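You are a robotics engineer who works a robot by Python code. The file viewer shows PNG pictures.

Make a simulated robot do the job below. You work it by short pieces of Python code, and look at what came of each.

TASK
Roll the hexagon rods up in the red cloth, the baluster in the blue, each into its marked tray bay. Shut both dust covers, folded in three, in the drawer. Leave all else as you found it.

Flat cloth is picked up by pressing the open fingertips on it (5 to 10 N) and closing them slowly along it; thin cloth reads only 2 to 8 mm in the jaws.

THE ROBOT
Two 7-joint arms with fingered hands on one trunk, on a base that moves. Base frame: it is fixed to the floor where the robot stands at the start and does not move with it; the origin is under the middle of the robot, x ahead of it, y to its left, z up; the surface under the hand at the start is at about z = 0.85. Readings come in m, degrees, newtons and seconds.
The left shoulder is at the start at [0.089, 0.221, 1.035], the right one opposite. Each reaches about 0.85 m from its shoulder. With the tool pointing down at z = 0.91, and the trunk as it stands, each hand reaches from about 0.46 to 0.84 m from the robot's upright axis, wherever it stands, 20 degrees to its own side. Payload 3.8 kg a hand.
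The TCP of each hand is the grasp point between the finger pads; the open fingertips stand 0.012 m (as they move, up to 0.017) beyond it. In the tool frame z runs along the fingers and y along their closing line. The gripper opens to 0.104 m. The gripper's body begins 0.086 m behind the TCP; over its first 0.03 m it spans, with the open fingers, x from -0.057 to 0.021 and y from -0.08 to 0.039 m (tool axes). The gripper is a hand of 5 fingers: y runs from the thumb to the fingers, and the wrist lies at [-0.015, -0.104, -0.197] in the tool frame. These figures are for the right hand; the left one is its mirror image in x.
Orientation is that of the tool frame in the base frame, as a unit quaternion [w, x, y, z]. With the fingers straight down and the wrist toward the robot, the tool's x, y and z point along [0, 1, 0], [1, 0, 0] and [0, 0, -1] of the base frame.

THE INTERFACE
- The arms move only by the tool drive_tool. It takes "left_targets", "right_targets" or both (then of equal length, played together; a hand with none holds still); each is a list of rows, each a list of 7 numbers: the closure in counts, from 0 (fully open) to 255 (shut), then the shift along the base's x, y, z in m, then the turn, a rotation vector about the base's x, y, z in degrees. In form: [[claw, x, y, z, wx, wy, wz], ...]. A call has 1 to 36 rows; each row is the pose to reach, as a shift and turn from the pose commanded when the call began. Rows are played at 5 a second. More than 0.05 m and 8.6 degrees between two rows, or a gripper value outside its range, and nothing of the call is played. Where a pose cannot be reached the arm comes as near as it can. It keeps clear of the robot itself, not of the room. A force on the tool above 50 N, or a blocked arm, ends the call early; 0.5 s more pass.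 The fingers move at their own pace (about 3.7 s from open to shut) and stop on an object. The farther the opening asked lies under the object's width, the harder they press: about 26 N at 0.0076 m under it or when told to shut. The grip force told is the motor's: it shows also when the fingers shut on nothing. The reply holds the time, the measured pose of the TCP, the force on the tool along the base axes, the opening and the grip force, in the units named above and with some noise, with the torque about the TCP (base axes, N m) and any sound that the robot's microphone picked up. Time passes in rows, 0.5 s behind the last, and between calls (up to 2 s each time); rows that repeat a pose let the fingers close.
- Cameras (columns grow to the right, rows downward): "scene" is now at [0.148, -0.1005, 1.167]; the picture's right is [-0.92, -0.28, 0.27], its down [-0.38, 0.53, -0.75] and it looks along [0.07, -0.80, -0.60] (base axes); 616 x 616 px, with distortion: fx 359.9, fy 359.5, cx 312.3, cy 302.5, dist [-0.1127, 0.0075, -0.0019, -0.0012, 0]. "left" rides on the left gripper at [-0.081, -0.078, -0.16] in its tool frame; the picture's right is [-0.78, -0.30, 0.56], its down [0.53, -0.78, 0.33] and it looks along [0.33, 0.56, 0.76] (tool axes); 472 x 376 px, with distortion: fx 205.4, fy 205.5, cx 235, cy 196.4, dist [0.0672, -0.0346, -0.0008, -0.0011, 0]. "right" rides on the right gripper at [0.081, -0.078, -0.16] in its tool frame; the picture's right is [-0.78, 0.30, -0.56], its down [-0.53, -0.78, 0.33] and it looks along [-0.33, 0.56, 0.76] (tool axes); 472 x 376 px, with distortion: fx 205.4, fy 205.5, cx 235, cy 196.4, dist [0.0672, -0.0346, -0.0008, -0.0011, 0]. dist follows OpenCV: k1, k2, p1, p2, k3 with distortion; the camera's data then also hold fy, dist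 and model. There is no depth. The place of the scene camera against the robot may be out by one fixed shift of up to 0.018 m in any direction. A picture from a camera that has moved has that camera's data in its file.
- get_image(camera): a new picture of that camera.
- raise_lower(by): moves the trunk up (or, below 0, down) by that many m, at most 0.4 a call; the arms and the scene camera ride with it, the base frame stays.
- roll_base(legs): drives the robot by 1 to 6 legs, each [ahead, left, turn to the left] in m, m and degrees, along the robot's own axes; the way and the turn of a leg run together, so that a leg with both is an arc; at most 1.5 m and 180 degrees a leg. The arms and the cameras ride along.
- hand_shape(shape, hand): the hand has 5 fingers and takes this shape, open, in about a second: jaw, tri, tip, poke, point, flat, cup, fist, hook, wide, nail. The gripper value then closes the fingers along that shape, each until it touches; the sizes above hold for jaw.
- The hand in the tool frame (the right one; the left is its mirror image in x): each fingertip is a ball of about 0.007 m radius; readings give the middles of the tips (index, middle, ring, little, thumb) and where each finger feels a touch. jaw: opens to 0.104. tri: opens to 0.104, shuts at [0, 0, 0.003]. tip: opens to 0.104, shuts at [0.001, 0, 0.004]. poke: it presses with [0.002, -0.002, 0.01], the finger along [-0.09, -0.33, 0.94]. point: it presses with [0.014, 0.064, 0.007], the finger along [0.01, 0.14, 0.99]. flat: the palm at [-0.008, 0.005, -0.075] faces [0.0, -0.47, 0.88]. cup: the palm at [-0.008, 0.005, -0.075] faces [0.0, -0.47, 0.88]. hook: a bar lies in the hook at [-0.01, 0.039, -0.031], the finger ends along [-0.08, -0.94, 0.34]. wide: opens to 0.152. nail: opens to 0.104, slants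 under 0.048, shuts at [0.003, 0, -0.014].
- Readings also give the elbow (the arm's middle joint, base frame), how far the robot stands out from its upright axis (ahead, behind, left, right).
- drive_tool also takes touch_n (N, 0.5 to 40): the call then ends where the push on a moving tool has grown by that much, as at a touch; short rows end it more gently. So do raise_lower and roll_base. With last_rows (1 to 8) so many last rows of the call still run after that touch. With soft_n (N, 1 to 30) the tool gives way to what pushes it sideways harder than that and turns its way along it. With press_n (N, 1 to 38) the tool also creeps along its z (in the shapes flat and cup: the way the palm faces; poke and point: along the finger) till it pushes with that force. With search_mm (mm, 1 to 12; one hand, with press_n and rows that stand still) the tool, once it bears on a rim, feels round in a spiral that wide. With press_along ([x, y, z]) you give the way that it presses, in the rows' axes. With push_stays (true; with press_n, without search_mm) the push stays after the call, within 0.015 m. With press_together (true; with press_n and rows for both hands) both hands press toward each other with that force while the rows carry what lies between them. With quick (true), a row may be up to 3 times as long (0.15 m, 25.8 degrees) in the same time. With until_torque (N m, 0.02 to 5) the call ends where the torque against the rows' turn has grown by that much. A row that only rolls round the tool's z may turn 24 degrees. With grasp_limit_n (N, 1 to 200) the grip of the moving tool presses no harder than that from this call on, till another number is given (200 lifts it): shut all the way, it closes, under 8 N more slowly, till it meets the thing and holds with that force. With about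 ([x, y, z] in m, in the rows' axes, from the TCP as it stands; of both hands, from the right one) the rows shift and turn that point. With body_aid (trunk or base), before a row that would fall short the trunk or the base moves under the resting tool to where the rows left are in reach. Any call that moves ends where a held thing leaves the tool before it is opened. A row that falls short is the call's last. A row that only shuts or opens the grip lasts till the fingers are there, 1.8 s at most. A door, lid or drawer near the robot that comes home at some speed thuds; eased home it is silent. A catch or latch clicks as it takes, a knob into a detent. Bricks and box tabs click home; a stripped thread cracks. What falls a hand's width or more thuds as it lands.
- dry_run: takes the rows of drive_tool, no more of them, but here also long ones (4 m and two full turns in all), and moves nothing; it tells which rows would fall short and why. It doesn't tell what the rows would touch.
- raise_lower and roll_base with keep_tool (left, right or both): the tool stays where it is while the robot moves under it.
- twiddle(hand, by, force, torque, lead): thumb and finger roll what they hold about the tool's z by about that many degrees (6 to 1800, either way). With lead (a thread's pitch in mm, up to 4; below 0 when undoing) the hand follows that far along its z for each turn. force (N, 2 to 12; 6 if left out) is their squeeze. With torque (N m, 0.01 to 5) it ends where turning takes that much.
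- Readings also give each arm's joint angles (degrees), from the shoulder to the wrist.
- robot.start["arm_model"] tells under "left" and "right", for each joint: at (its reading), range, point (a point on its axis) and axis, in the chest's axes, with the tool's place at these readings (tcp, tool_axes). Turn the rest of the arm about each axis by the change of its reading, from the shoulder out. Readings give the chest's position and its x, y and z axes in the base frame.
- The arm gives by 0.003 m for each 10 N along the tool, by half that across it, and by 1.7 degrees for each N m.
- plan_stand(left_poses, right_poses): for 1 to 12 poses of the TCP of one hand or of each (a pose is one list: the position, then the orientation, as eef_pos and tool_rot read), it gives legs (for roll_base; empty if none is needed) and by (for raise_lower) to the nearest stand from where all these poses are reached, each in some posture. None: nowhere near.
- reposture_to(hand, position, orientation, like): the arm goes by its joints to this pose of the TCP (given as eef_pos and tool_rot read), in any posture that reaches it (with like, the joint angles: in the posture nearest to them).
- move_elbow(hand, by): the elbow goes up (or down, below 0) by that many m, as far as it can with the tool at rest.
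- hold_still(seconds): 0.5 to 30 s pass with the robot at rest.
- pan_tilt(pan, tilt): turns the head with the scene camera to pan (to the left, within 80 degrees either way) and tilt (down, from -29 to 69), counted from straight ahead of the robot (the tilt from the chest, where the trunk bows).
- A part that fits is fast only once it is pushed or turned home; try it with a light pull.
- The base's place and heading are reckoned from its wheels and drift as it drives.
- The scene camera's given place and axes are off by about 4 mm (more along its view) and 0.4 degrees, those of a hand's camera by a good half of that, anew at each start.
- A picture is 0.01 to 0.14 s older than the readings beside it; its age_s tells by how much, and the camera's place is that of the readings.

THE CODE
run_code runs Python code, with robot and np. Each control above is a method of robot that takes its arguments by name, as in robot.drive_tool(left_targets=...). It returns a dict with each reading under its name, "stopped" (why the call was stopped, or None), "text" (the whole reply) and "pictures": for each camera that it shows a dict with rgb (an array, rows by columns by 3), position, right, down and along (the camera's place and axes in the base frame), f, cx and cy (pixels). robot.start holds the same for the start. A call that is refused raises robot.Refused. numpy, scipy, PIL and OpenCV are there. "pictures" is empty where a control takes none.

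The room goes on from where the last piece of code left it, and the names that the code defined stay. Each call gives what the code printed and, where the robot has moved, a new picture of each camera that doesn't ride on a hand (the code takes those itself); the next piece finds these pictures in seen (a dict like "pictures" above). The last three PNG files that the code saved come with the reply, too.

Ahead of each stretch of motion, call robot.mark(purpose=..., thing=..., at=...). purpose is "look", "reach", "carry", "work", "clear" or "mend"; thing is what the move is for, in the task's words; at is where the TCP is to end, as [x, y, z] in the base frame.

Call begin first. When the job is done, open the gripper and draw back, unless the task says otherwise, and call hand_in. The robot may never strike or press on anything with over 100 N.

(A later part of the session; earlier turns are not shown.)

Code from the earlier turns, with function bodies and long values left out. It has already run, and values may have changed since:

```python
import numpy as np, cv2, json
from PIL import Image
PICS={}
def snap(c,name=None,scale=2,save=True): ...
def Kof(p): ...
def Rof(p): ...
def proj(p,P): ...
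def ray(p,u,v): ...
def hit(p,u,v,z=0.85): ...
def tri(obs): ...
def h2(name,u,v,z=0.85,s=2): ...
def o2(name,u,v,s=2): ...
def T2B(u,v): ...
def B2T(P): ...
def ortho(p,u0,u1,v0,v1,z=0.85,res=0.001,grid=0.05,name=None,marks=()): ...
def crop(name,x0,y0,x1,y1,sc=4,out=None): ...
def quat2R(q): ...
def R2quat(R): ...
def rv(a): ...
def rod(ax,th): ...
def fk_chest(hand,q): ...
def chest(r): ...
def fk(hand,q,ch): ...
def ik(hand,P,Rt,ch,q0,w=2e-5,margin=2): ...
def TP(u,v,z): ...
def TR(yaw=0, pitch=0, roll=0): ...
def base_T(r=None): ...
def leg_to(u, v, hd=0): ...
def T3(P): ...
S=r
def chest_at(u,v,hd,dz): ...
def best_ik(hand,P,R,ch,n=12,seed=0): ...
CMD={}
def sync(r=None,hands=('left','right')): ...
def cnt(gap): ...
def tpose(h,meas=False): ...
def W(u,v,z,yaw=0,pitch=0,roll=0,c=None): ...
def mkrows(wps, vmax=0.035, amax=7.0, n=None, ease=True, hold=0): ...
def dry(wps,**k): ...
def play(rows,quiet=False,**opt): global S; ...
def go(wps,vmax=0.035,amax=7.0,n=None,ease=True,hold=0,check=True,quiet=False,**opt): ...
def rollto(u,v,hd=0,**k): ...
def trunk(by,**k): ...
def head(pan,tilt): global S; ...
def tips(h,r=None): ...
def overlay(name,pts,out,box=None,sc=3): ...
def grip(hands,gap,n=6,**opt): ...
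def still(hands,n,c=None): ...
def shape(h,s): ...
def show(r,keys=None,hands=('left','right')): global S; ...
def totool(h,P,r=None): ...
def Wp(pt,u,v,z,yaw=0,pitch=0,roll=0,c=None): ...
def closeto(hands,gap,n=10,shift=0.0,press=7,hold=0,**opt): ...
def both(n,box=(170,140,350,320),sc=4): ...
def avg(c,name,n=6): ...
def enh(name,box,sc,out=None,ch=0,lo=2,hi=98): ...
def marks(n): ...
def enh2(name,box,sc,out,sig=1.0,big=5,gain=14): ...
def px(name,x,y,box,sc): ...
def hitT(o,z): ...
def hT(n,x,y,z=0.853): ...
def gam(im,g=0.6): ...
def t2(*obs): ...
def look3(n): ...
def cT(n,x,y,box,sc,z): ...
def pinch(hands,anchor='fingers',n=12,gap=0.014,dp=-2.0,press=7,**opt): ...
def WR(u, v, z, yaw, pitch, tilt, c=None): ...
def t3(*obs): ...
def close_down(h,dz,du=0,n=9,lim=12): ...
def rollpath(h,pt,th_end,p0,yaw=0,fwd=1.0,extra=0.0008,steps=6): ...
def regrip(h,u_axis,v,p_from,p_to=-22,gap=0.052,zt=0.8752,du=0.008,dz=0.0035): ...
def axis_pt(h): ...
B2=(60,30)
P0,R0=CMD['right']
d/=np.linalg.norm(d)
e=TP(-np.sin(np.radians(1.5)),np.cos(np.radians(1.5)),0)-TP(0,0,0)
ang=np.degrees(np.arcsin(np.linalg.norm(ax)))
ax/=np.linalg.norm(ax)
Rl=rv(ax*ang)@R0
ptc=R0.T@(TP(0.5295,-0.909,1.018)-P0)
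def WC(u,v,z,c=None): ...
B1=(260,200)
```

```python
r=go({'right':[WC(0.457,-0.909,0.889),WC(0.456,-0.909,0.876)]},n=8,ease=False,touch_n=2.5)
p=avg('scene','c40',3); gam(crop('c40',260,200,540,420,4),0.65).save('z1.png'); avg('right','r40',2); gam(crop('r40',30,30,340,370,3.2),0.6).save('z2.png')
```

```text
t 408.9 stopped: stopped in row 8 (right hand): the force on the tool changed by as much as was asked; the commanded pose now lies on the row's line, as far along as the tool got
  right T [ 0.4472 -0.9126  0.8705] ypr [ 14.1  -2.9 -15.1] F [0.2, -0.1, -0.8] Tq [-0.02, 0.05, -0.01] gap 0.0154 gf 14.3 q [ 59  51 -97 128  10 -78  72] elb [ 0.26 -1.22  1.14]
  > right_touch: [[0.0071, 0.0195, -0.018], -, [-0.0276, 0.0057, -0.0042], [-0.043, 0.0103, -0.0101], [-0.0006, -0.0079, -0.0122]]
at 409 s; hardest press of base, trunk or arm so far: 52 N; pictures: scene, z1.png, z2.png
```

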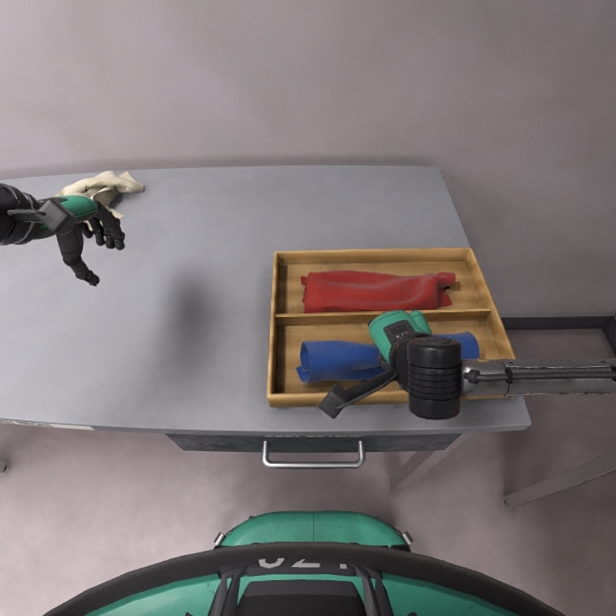

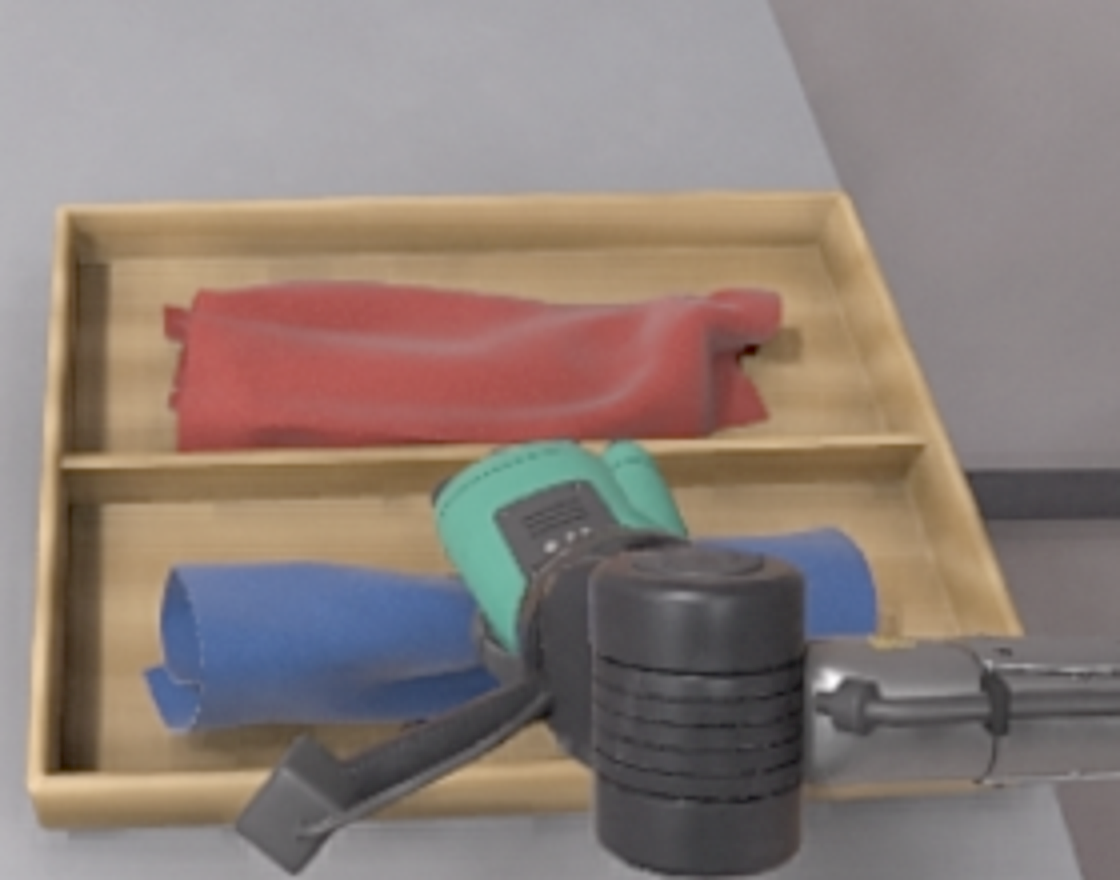

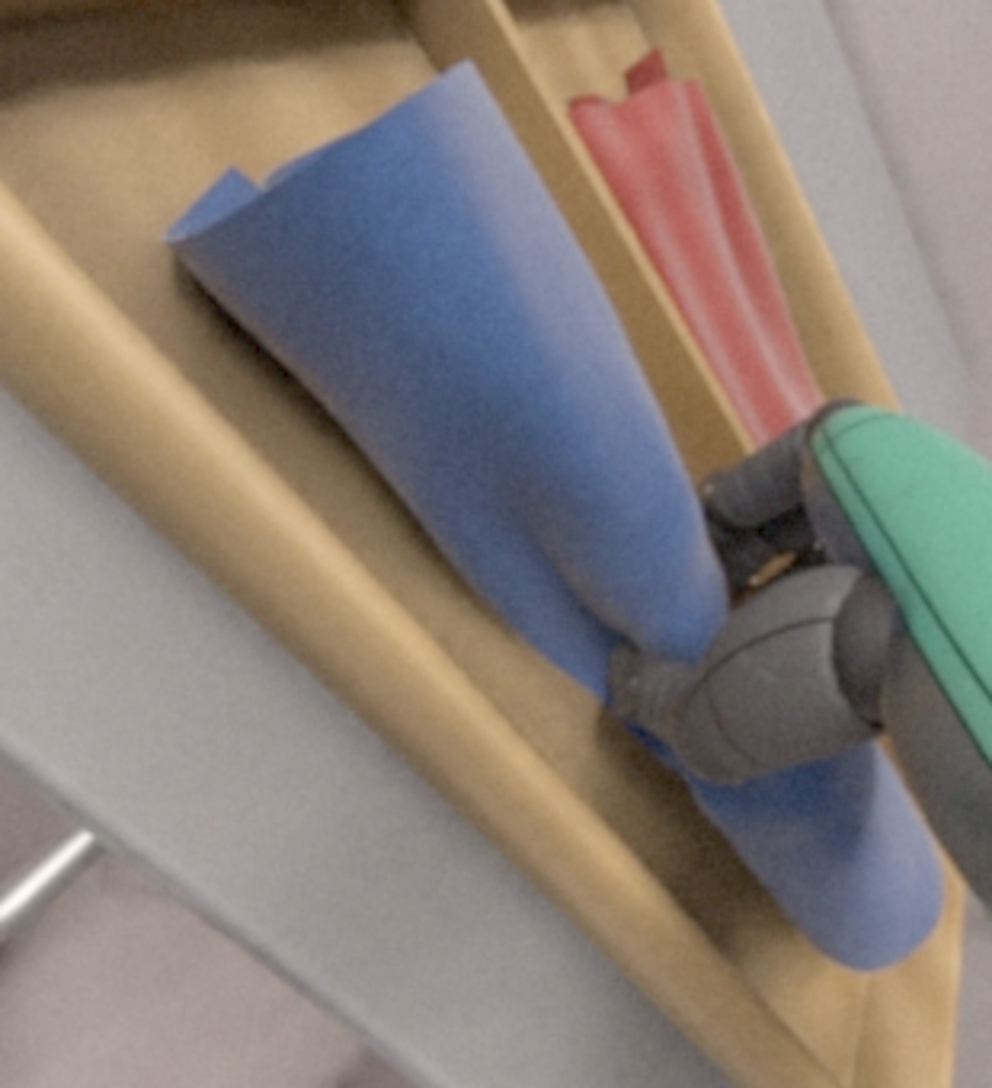

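```python
robot.mark(purpose='clear',thing='baluster in the blue cloth',at=TP(0.45,-0.90,0.96).tolist())
d=TP(0.005,0,0.001)-TP(0,0,0)
r=play({'right':np.array([[cnt(0.03),*(d*0.5),0,0,0],[cnt(0.05),*d,0,0,0]],float)})
p=avg('scene','c41',3); gam(crop('c41',260,200,540,420,4),0.65).save('z1.png'); avg('right','r41',2); gam(crop('r41',30,30,340,370,3.2),0.6).save('z2.png')
```

```text
t 409.8 stopped: None
  right T [ 0.4513 -0.9129  0.8717] ypr [ 14.1  -2.9 -15.1] F [0.8, 0.5, 0.9] Tq [-0.06, 0.05, -0.04] gap 0.0445 gf 0.0 q [ 59  51 -96 127  10 -78  71] elb [ 0.26 -1.22  1.14]
  > right_touch: [-, -, -, -, [0.0032, -0.0389, 0.0111]]
at 410 s; hardest press of base, trunk or arm so far: 52 N; pictures: scene, z1.png, z2.png
```

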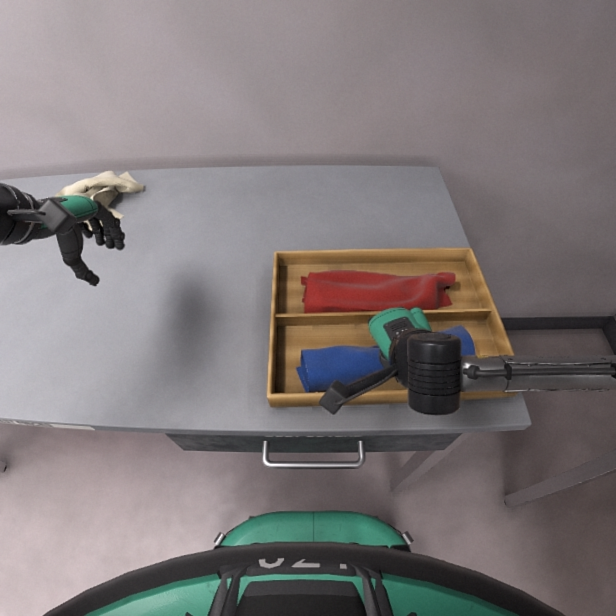

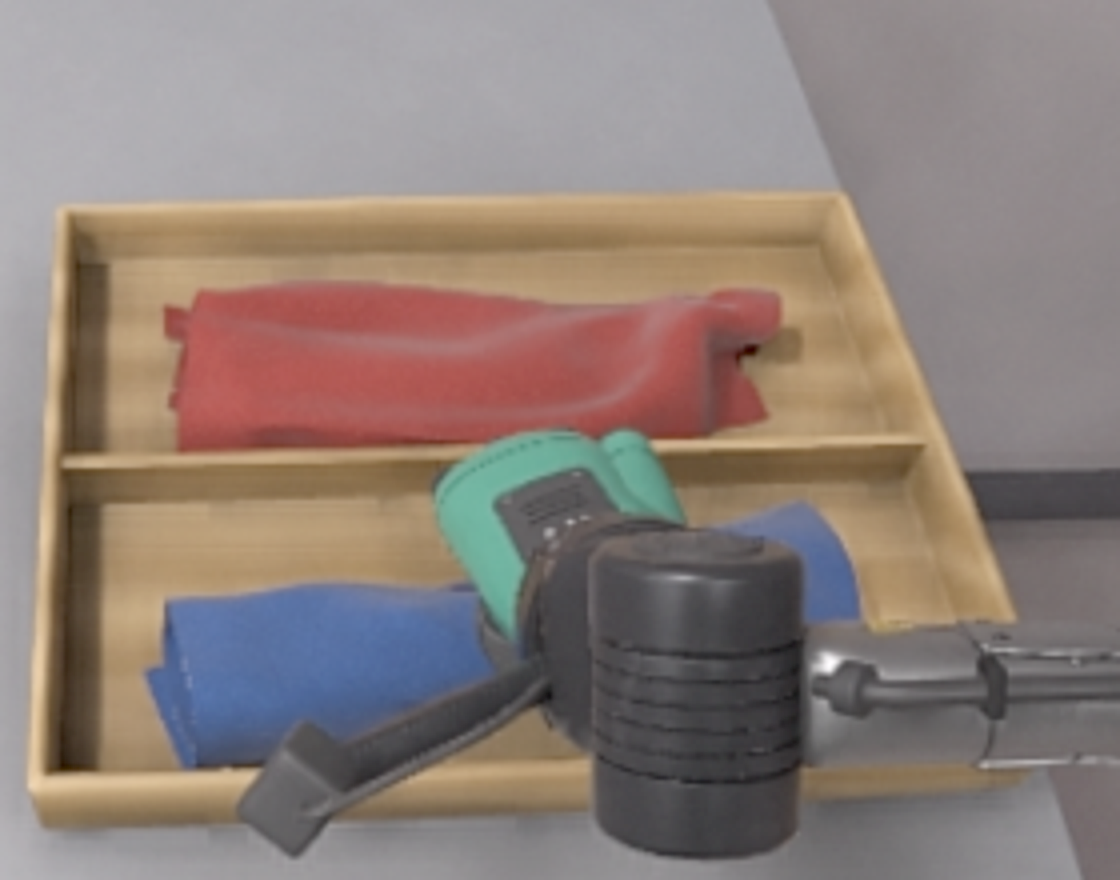

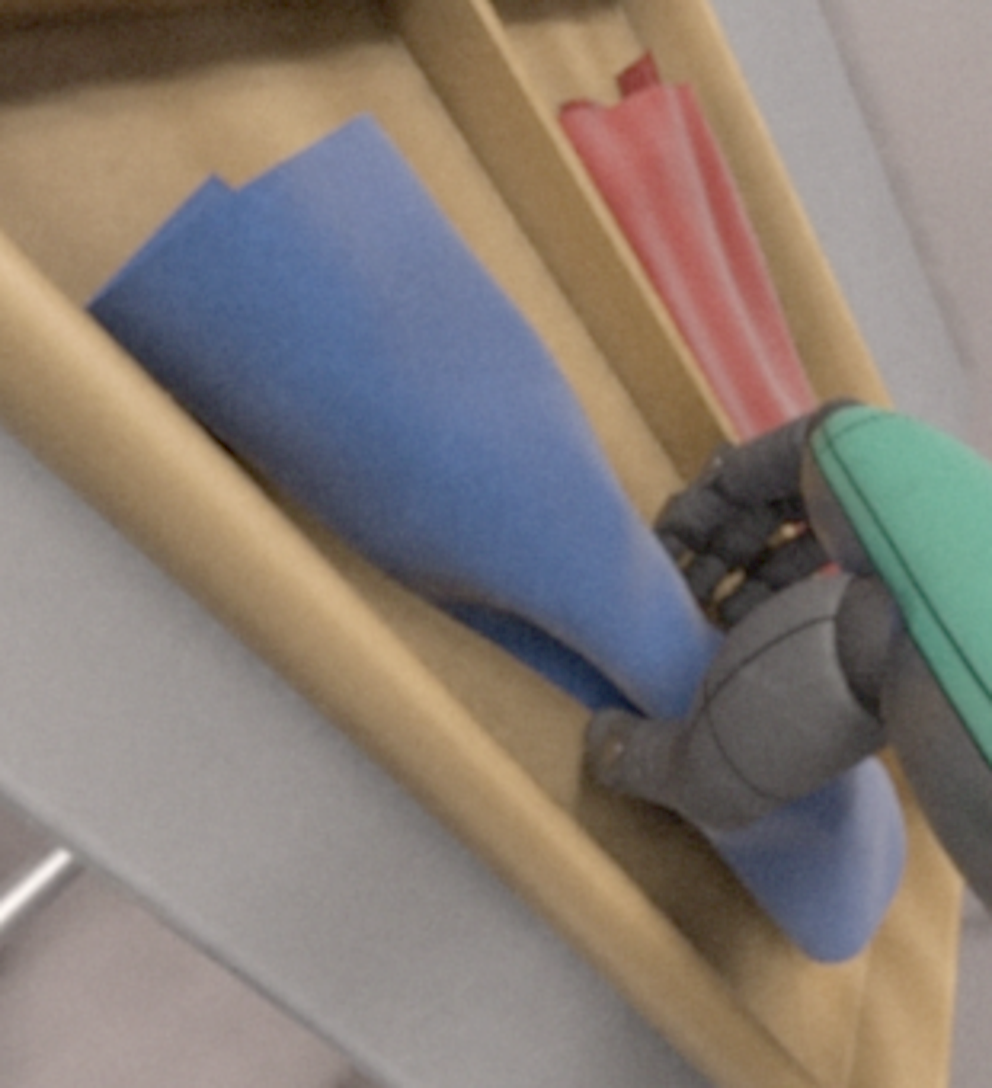

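```python
r=go({'right':[W(0.452,-0.908,0.895,13,-3,-14,c=cnt(0.058)),W(0.45,-0.915,0.94,8,-3,-8),W(0.43,-0.97,0.99,0,-5,0)]},vmax=0.02)
p=avg('scene','c42',5); gam(crop('c42',250,230,540,480,4),0.65).save('z1.png'); avg('right','r42',2); gam(crop('r42',0,0,472,376,2.5),0.7).save('z2.png')
```

```text
Traceback (most recent call last):
  File "code142", line 1, in <module>
    r=go({'right':[W(0.452,-0.908,0.895,13,-3,-14,c=cnt(0.058)),W(0.45,-0.915,0.94,8,-3,-8),W(0.43,-0.97,0.99,0,-5,0)]},vmax=0.02)
  File "code11", line 62, in go
    if not d['text'].startswith('every row is in reach'): raise RuntimeError(d['text'])
                                                          ^^^^^^^^^^^^^^^^^^^^^^^^^^^^^
RuntimeError: right hand would fall short: row 9, 10 (row 9: joint 4 at its end (1 is at the shoulder); short by 0.017 m and 2.0 degrees; the last pose is in reach with the trunk moved by 0.05 m; with body_aid the robot looks for a place from which the rows are in reach)
right fingertips at the last pose, as now bent (base frame): [[0.238, -1.043, 0.989], [0.23, -1.059, 0.989], [0.227, -1.076, 0.992], [0.226, -1.091, 1.005], [0.17, -1.035, 0.984]]
at 410 s; hardest press of base, trunk or arm so far: 52 N; pictures: scene
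```

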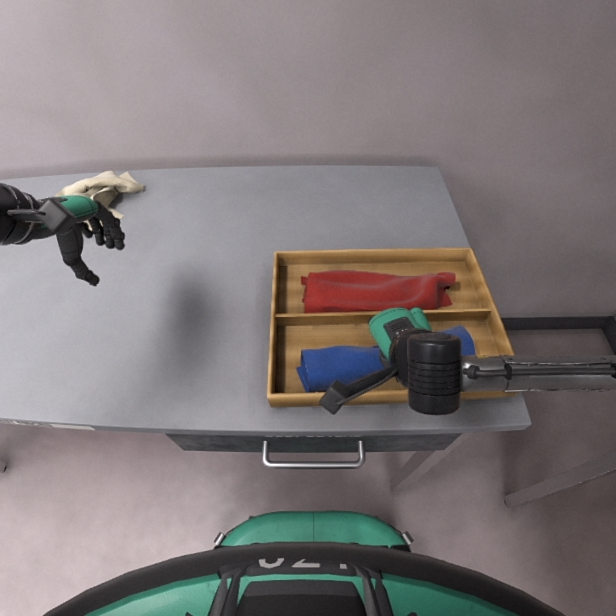

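```python
r=go({'right':[W(0.452,-0.908,0.895,13,-3,-14,c=cnt(0.058)),W(0.457,-0.915,0.935,9,-3,-8),W(0.475,-0.95,0.965,4,-2,0)]},vmax=0.02)
p=avg('scene','c42',5); gam(crop('c42',150,230,540,500,3),0.65).save('z1.png'); avg('right','r42',2); gam(crop('r42',0,0,472,376,2.5),0.7).save('z2.png')
```

```text
t 411.9 stopped: None
  right T [ 0.4744 -0.9504  0.9651] ypr [ 3.9 -1.9 -0.1] F [0.4, 0.5, -0.3] Tq [-0.07, 0.04, -0.03] gap 0.0566 gf 0.1 q [ 64  67 -81 134  33 -70  72] elb [ 0.21 -1.26  1.2 ]
at 412 s; hardest press of base, trunk or arm so far: 52 N; pictures: scene, z1.png, z2.png
```

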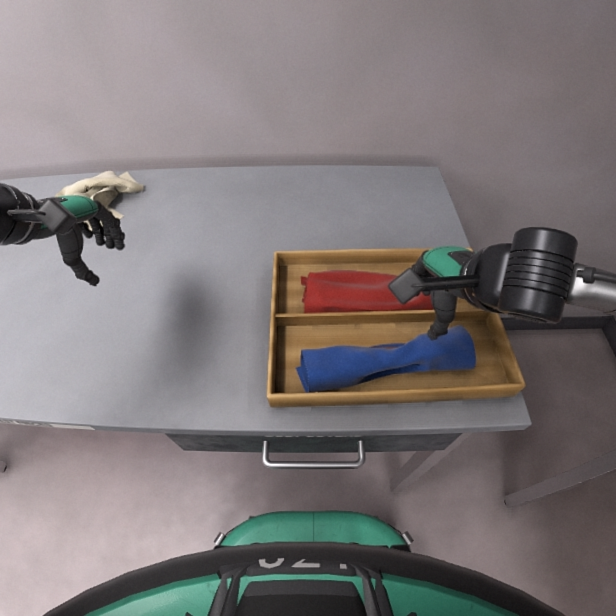

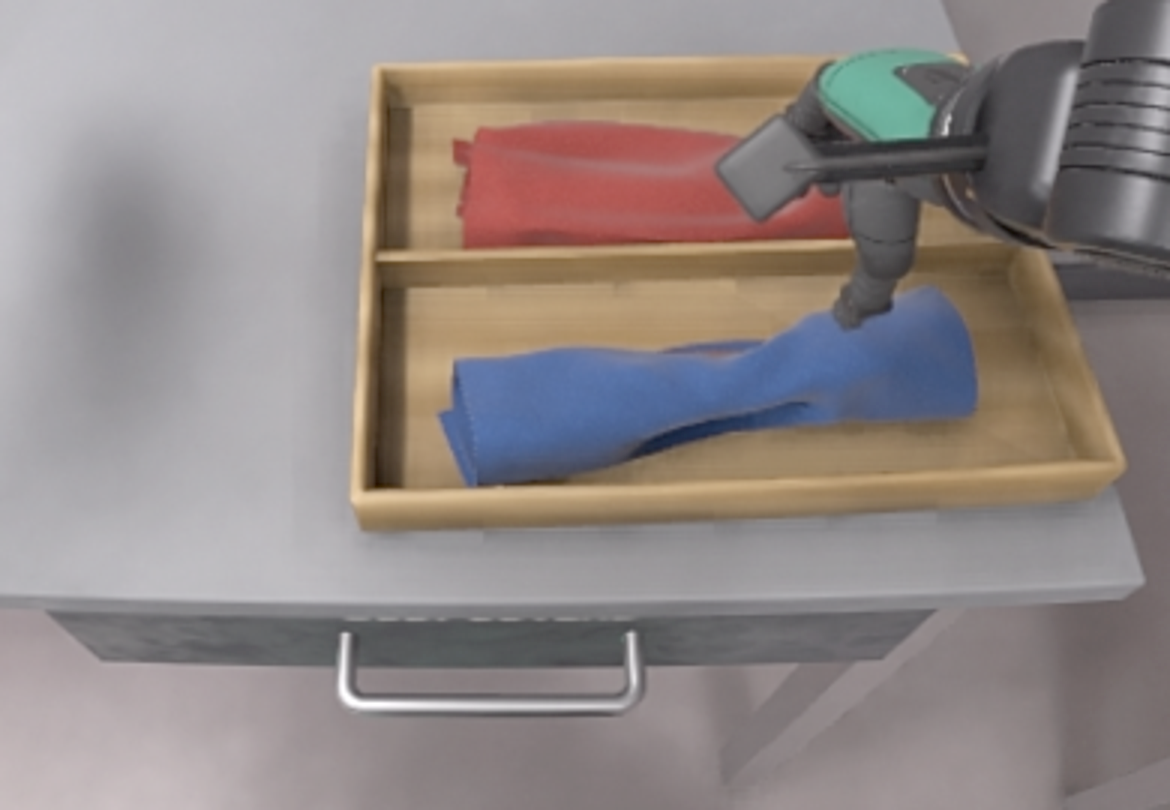

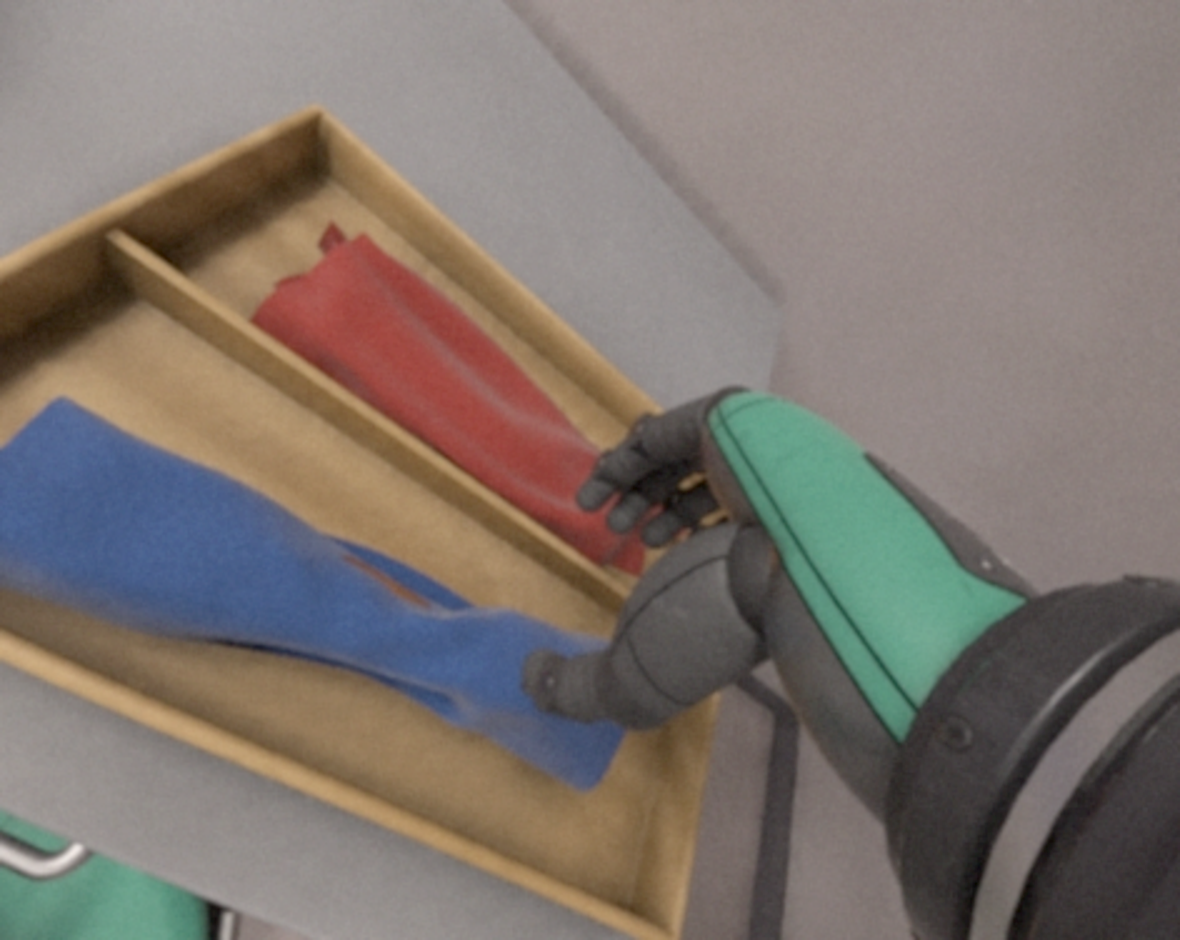

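```python
avg('right','r42',6); gam(crop('r42',60,180,260,320,6),0.6).save('z2.png'); gam(crop('c42',290,320,490,400,6),0.6).save('z1.png')
B=(150,230)
# handle seen from two stands (tray1: base v=-0.92, c42: base v=-0.784)
gam(crop('tray1',80,420,400,490,4),0.7).save('z3.png')
```

```text
at 412 s; hardest press of base, trunk or arm so far: 52 N; pictures: z2.png, z1.png, z3.png
```

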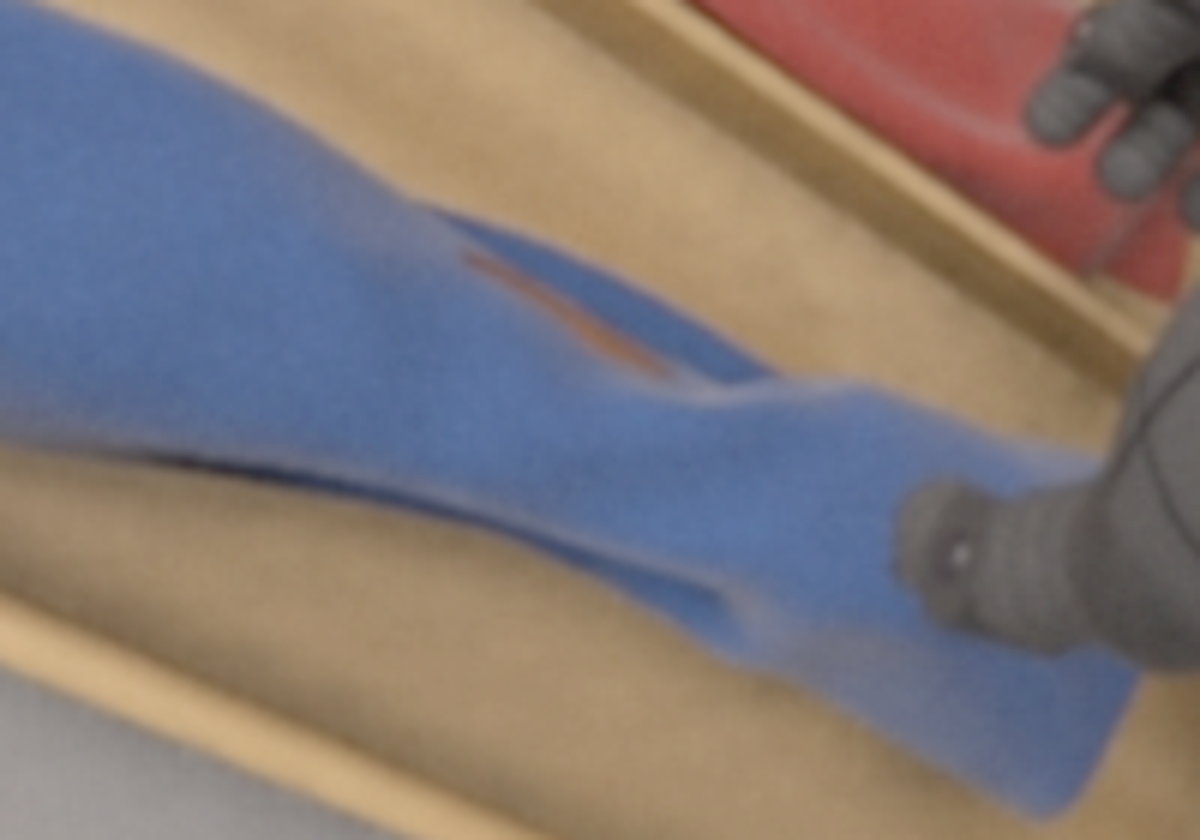

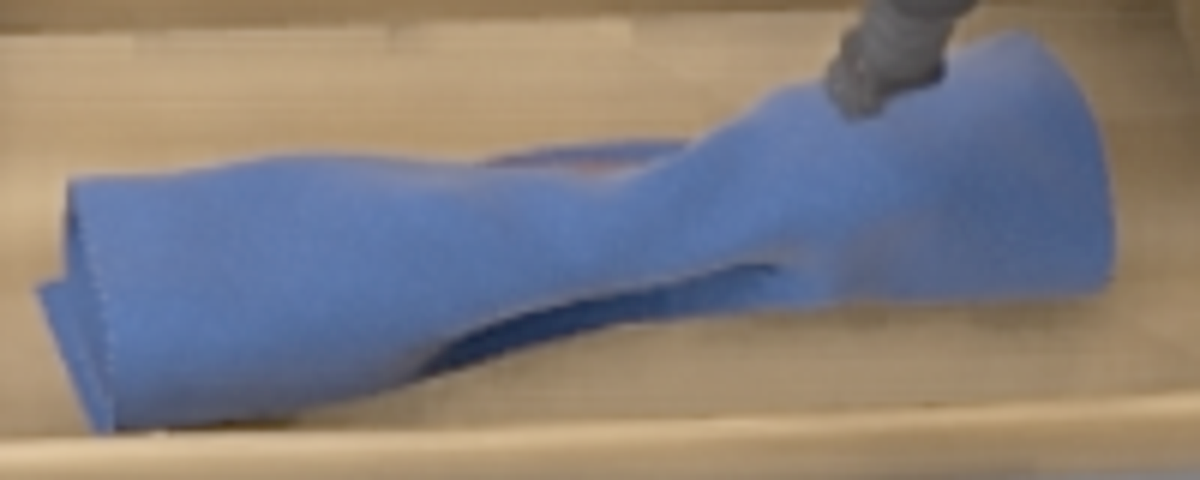

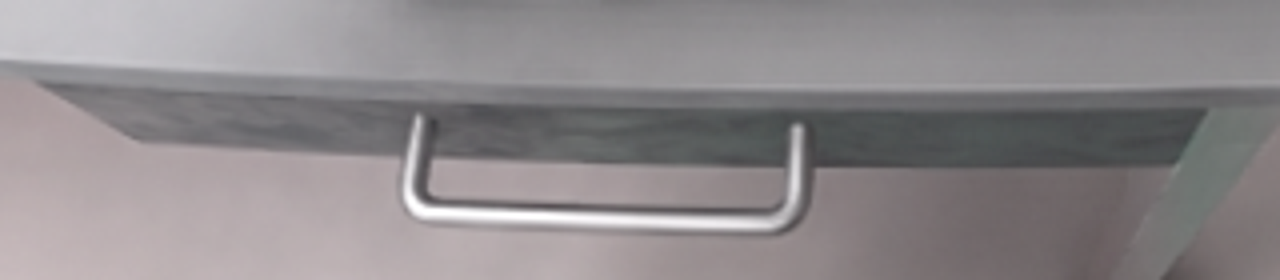

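```python
A=(80,420);B=(150,230);Z=(0,0)
print('post L',t3(('tray1',421,121,A,4),('c42',347,637,B,3),('c11',1080,850,Z,2)))
print('post R',t3(('tray1',799,129,A,4),('c42',632,635,B,3)))
print('corner L',t3(('tray1',415,207,A,4),('c42',349,702,B,3),('c11',1096,887,Z,2)))
print('corner R',t3(('tray1',793,218,A,4),('c42',631,703,B,3)))
print('front BL',t3(('tray1',137,141,A,4),('c42',103,660,B,3),('c11',881,879,Z,2)))
print('front BR',t3(('tray1',1175,163,A,4),('c42',882,659,B,3)))
print('corner R w/ hand',t3(('c42',631,703,B,3),('r42',45,865,Z,2.5)), t3(('c42',632,635,B,3),('r42',80,850,Z,2.5)))
for n in ['s0','s1','s2','s3','s4','s5']: print(n,T3(PICS[n]['position']),PICS[n]['along'])
```

```text
post L (array([ 0.3509, -0.7071,  0.7587]), array([0.0007, 0.0012, 0.0005]))
post R (array([ 0.3512, -0.8665,  0.7588]), array([0.0014, 0.0014]))
corner L (array([ 0.3159, -0.7109,  0.7587]), array([0.0008, 0.002 , 0.0013]))
corner R (array([ 0.3175, -0.8648,  0.7456]), array([0.0021, 0.0021]))
front BL (array([ 0.3549, -0.544 ,  0.6837]), array([0.0007, 0.0009, 0.0016]))
front BR (array([ 0.3531, -1.0326,  0.6873]), array([0.0026, 0.0026]))
corner R w/ hand (array([ 0.3196, -0.8623,  0.7348]), array([0.0045, 0.0045])) (array([ 0.3399, -0.8651,  0.7897]), array([0.0028, 0.0028]))
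s0 [ 0.1666 -0.0652  1.167 ] [ 0.0712 -0.7975 -0.5992]
s1 [0.2209 0.0126 1.1539] [ 0.643  -0.2962 -0.7062]
s2 [0.1872 0.1054 1.1575] [ 0.5433  0.4963 -0.6771]
s3 [ 0.115  -0.4734  1.3789] [ 0.6434 -0.3051 -0.7021]
s4 [ 0.0848 -0.4532  1.3451] [ 0.3544 -0.0806 -0.9316]
s5 [ 0.3605 -0.4521  1.2024] [ 0.7638 -0.1759 -0.6211]
at 412 s; hardest press of base, trunk or arm so far: 52 N; pictures: none, as the robot has not moved
```

```python
ims=[ortho(PICS[n],-1.0,0.6,-1.8,0.8,z=0.0,res=0.005,grid=0.2) for n in ['s0','l20','r20','l21','r21','l13']]
Image.fromarray(np.vstack([np.hstack(ims[:3]),np.hstack(ims[3:])])).save('z1.png')
Image.fromarray(PICS['s0']['rgb']).save('z2.png')
q=S['right_joint angles']
for bu,bv,dz in [(-0.22,-0.58,0.2),(-0.27,-0.58,0.2),(-0.22,-0.5,0.2)]:
    ch=chest_at(bu,bv,0,dz); q=[30,20,-30,90,0,-40,30]
    for u in (0.322,0.2,0.1,0.02):
        q,e=ik('right',TP(u,-0.787,0.75),TR(0,-45),ch,q); print(bu,bv,dz,u,round(e,4),q.round(0))
```

```text
-0.22 -0.58 0.2 0.322 0.0001 [ 20.  35. -62.  73. -78. -44. 132.]
-0.22 -0.58 0.2 0.2 0.0 [  6.  46. -64.  91. -79. -57. 129.]
-0.22 -0.58 0.2 0.1 0.0 [ -4.  51. -68.  99. -85. -68. 131.]
-0.22 -0.58 0.2 0.02 0.0 [-11.  53. -72. 101. -91. -77. 132.]
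-0.27 -0.58 0.2 0.322 0.0001 [ 29.  30. -66.  61. -78. -41. 137.]
-0.27 -0.58 0.2 0.2 0.0 [ 15.  43. -67.  85. -76. -53. 130.]
-0.27 -0.58 0.2 0.1 0.0 [  4.  50. -71.  96. -80. -64. 130.]
-0.27 -0.58 0.2 0.02 0.0 [ -3.  53. -74. 101. -85. -73. 131.]
-0.22 -0.5 0.2 0.322 0.0001 [ 22.  44. -65.  71. -82. -42. 145.]
-0.22 -0.5 0.2 0.2 0.0 [  9.  56. -68.  90. -81. -56. 142.]
-0.22 -0.5 0.2 0.1 0.0 [ -1.  61. -72.  97. -85. -69. 143.]
-0.22 -0.5 0.2 0.02 0.0 [ -9.  63. -76. 100. -90. -78. 144.]
at 412 s; hardest press of base, trunk or arm so far: 52 N; pictures: z1.png, z2.png
```

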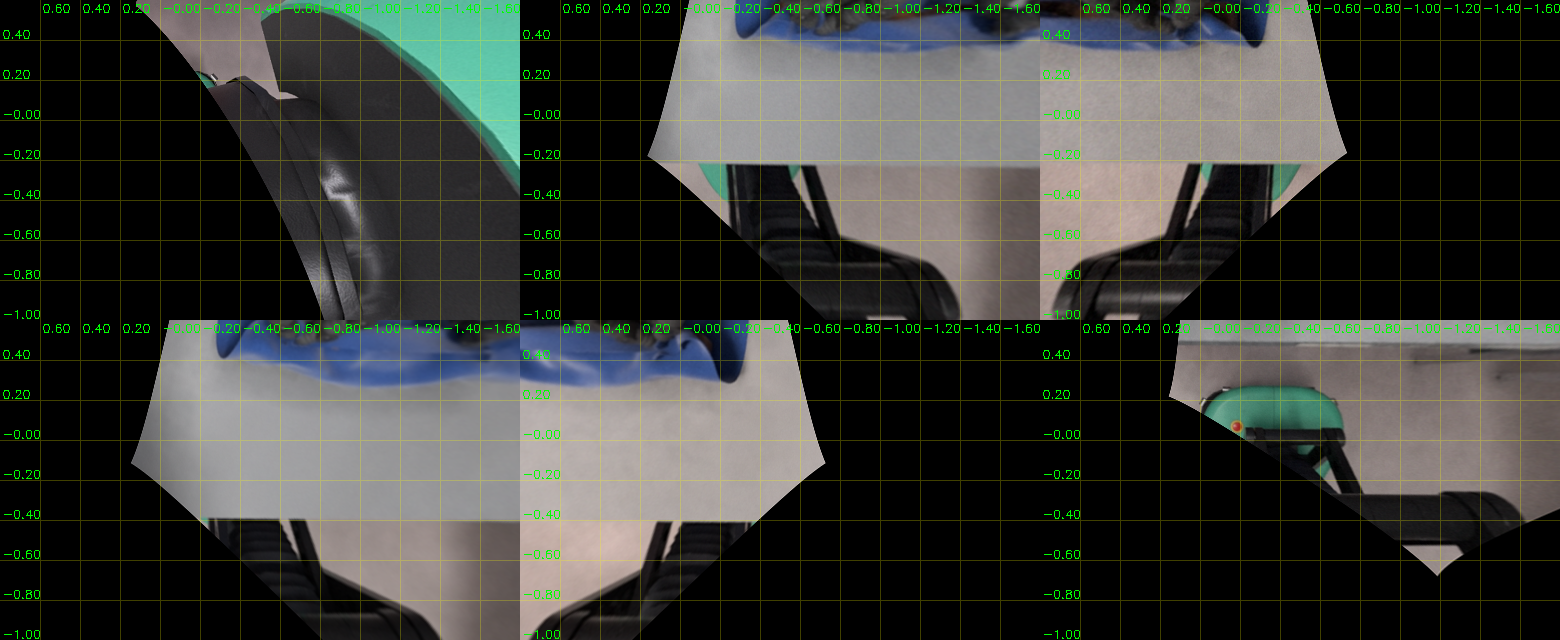

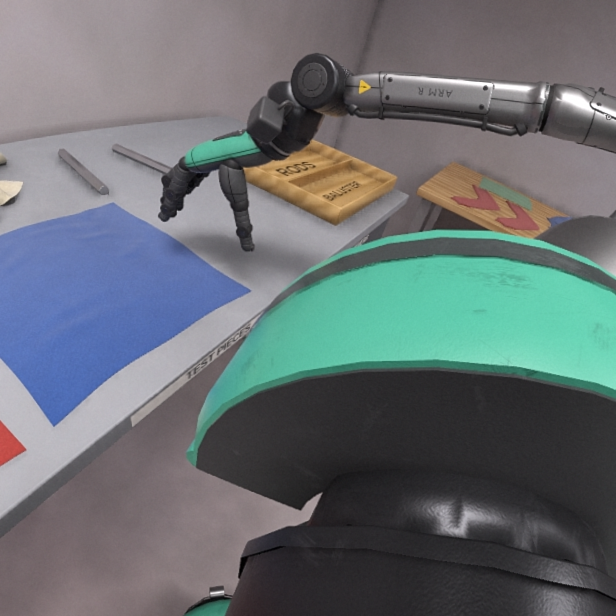

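```python
robot.mark(purpose='reach',thing='drawer',at=TP(0.321,-0.787,0.749).tolist())
r=rollto(-0.22,-0.62,0)
w=[W(0.21,-0.785,0.87,0,-22,c=cnt(0.035)),W(0.285,-0.783,0.795,0,-38,c=cnt(0.026))]
r=go({'right':w},vmax=0.03)
p=avg('scene','c43',4); gam(crop('c43',250,200,560,440,4),0.65).save('z1.png'); avg('right','r43',4); gam(crop('r43',100,80,360,320,4),0.7).save('z2.png')
```

```text
t 414.8 stopped: None
  left T [ 0.252  -0.3231  1.0002] ypr [-10.2  -2.5  -0.2] F [-0.7, 0.1, -0.1] Tq [-0.02, -0.1, 0.02] gap 0.054 gf 0.0 q [ 13  64 -11 119  52 -66  23] elb [-0.14 -0.14  1.13]
  right T [ 0.1861 -0.786   0.9652] ypr [ 4.  -1.9 -0.3] F [0.4, 0.5, -0.2] Tq [-0.08, 0.04, -0.05] gap 0.0566 gf 0.2 q [ 64  67 -81 134  33 -70  72] elb [-0.07 -1.1   1.19]
base [-0.2188 -0.6153 -0.3   ]
t 417.2 stopped: None
  right T [ 0.2857 -0.7836  0.7949] ypr [  0.3 -37.9  -0.1] F [0.1, 0.5, -0.5] Tq [-0.05, -0.07, -0.09] gap 0.0235 gf 0.1 q [ 40  45 -90  93 -46 -58 118] elb [-0.06 -1.03  1.08]
at 417 s; hardest press of base, trunk or arm so far: 52 N; pictures: scene, z1.png, z2.png
```

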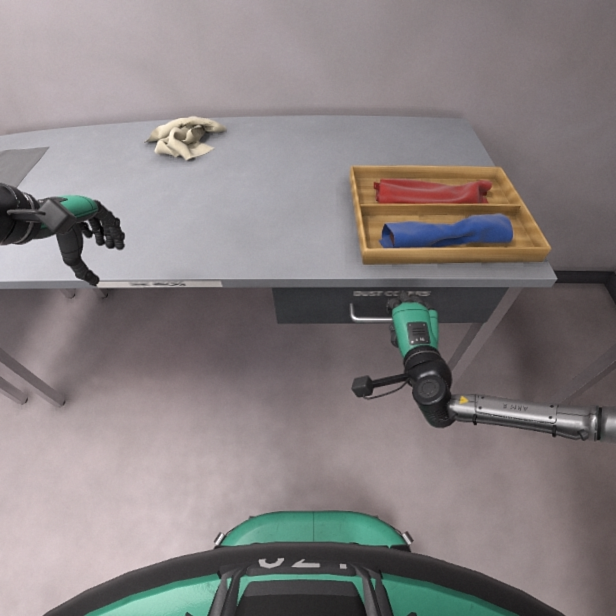

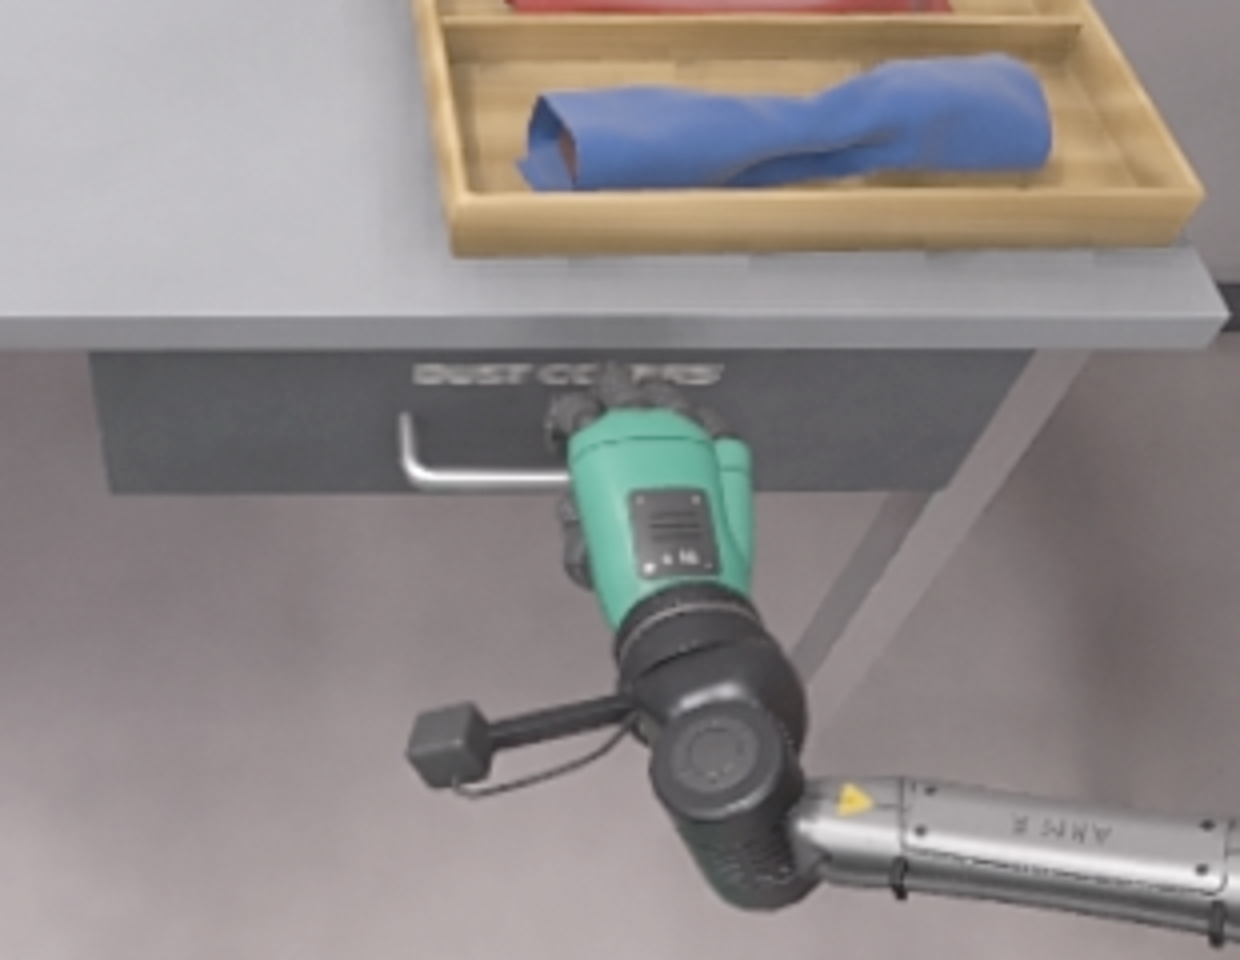

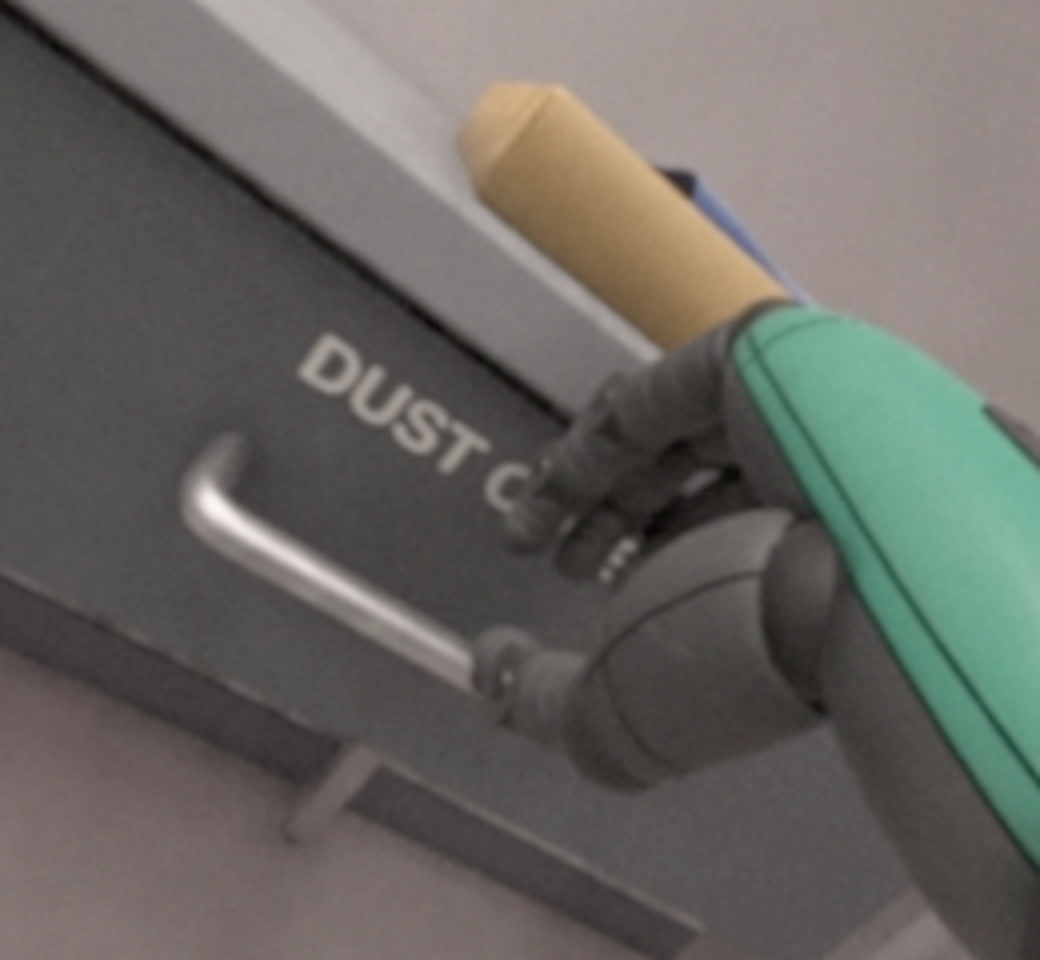

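```python
A=(250,200);B=(100,80)
print('corner',t3(('c43',412,474,A,4),('r43',207,505,B,4)))
print('post',t3(('c43',405,417,A,4),('r43',232,452,B,4)))
print('D',t3(('c43',416,366,A,4),('r43',330,335,B,4)))
# bar line: planes through each camera and the bar's image line
def plane(n,p,q,b,sc):
    P=PICS[n]; r1=ray(P,b[0]+(p[0]+.5)/sc-.5,b[1]+(p[1]+.5)/sc-.5); r2=ray(P,b[0]+(q[0]+.5)/sc-.5,b[1]+(q[1]+.5)/sc-.5); nn=np.cross(r1,r2); nn/=np.linalg.norm(nn); return nn,nn@P['position']
n1,d1=plane('c43',(440,480),(560,479),A,4); n2,d2=plane('r43',(250,540),(460,672),B,4)
ev=TP(0,1,0)-TP(0,0,0)
for v in (-0.73,-0.78): print(T3(np.linalg.solve(np.array([n1,n2,ev]),[d1,d2,ev@TP(0,v,0)])))
gam(crop('c43',360,170,530,265,7),0.6).save('z1.png')
```

```text
corner (array([ 0.3144, -0.7086,  0.762 ]), array([0.0025, 0.0025]))
post (array([ 0.355 , -0.7078,  0.7575]), array([0.0022, 0.0022]))
D (array([ 0.3516, -0.71  ,  0.8047]), array([0.003, 0.003]))
[ 0.3099 -0.73    0.7623]
[ 0.3133 -0.78    0.7576]
at 417 s; hardest press of base, trunk or arm so far: 52 N; pictures: z1.png
```

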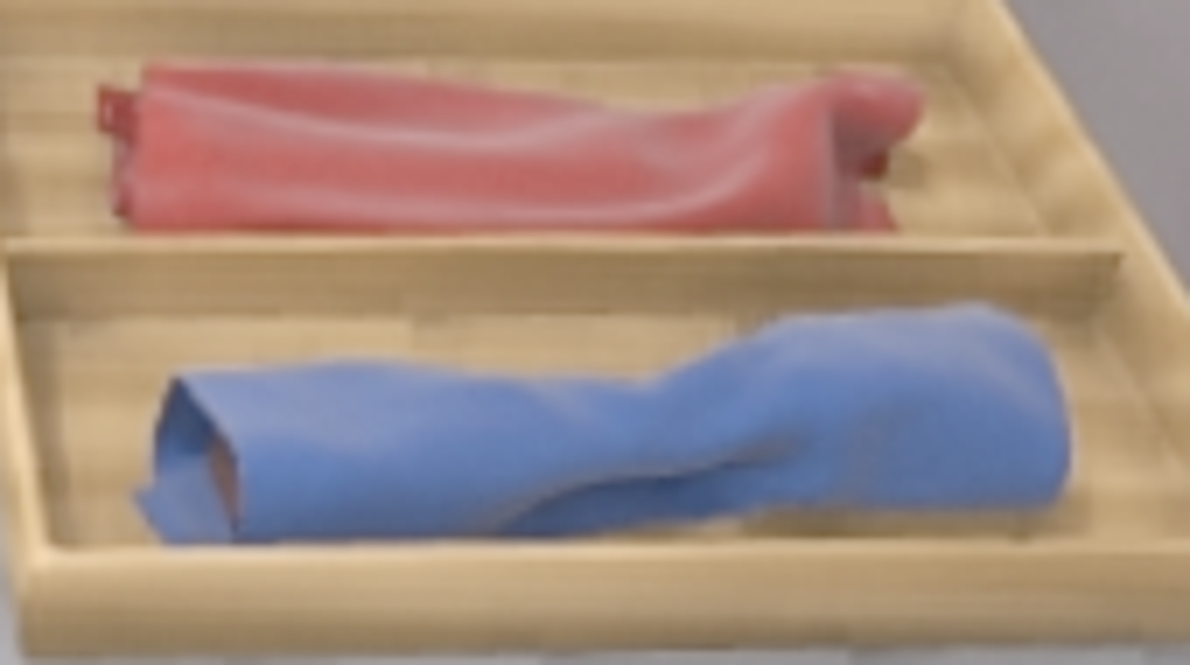

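```python
r=go({'right':[W(0.3205,-0.782,0.7515,0,-38)]},n=8,ease=False,touch_n=4)
avg('right','r44',3); gam(crop('r44',100,80,360,320,4),0.7).save('z2.png')
```

```text
t 419.9 stopped: None
  right T [ 0.3215 -0.7828  0.7512] ypr [  0.2 -38.   -0. ] F [0.3, 0.6, 0.2] Tq [-0.04, 0.04, -0.1] gap 0.0249 gf 0.1 q [ 40  36 -91  76 -50 -53 126] elb [-0.04 -0.99  1.06]
at 420 s; hardest press of base, trunk or arm so far: 52 N; pictures: scene, z2.png
```

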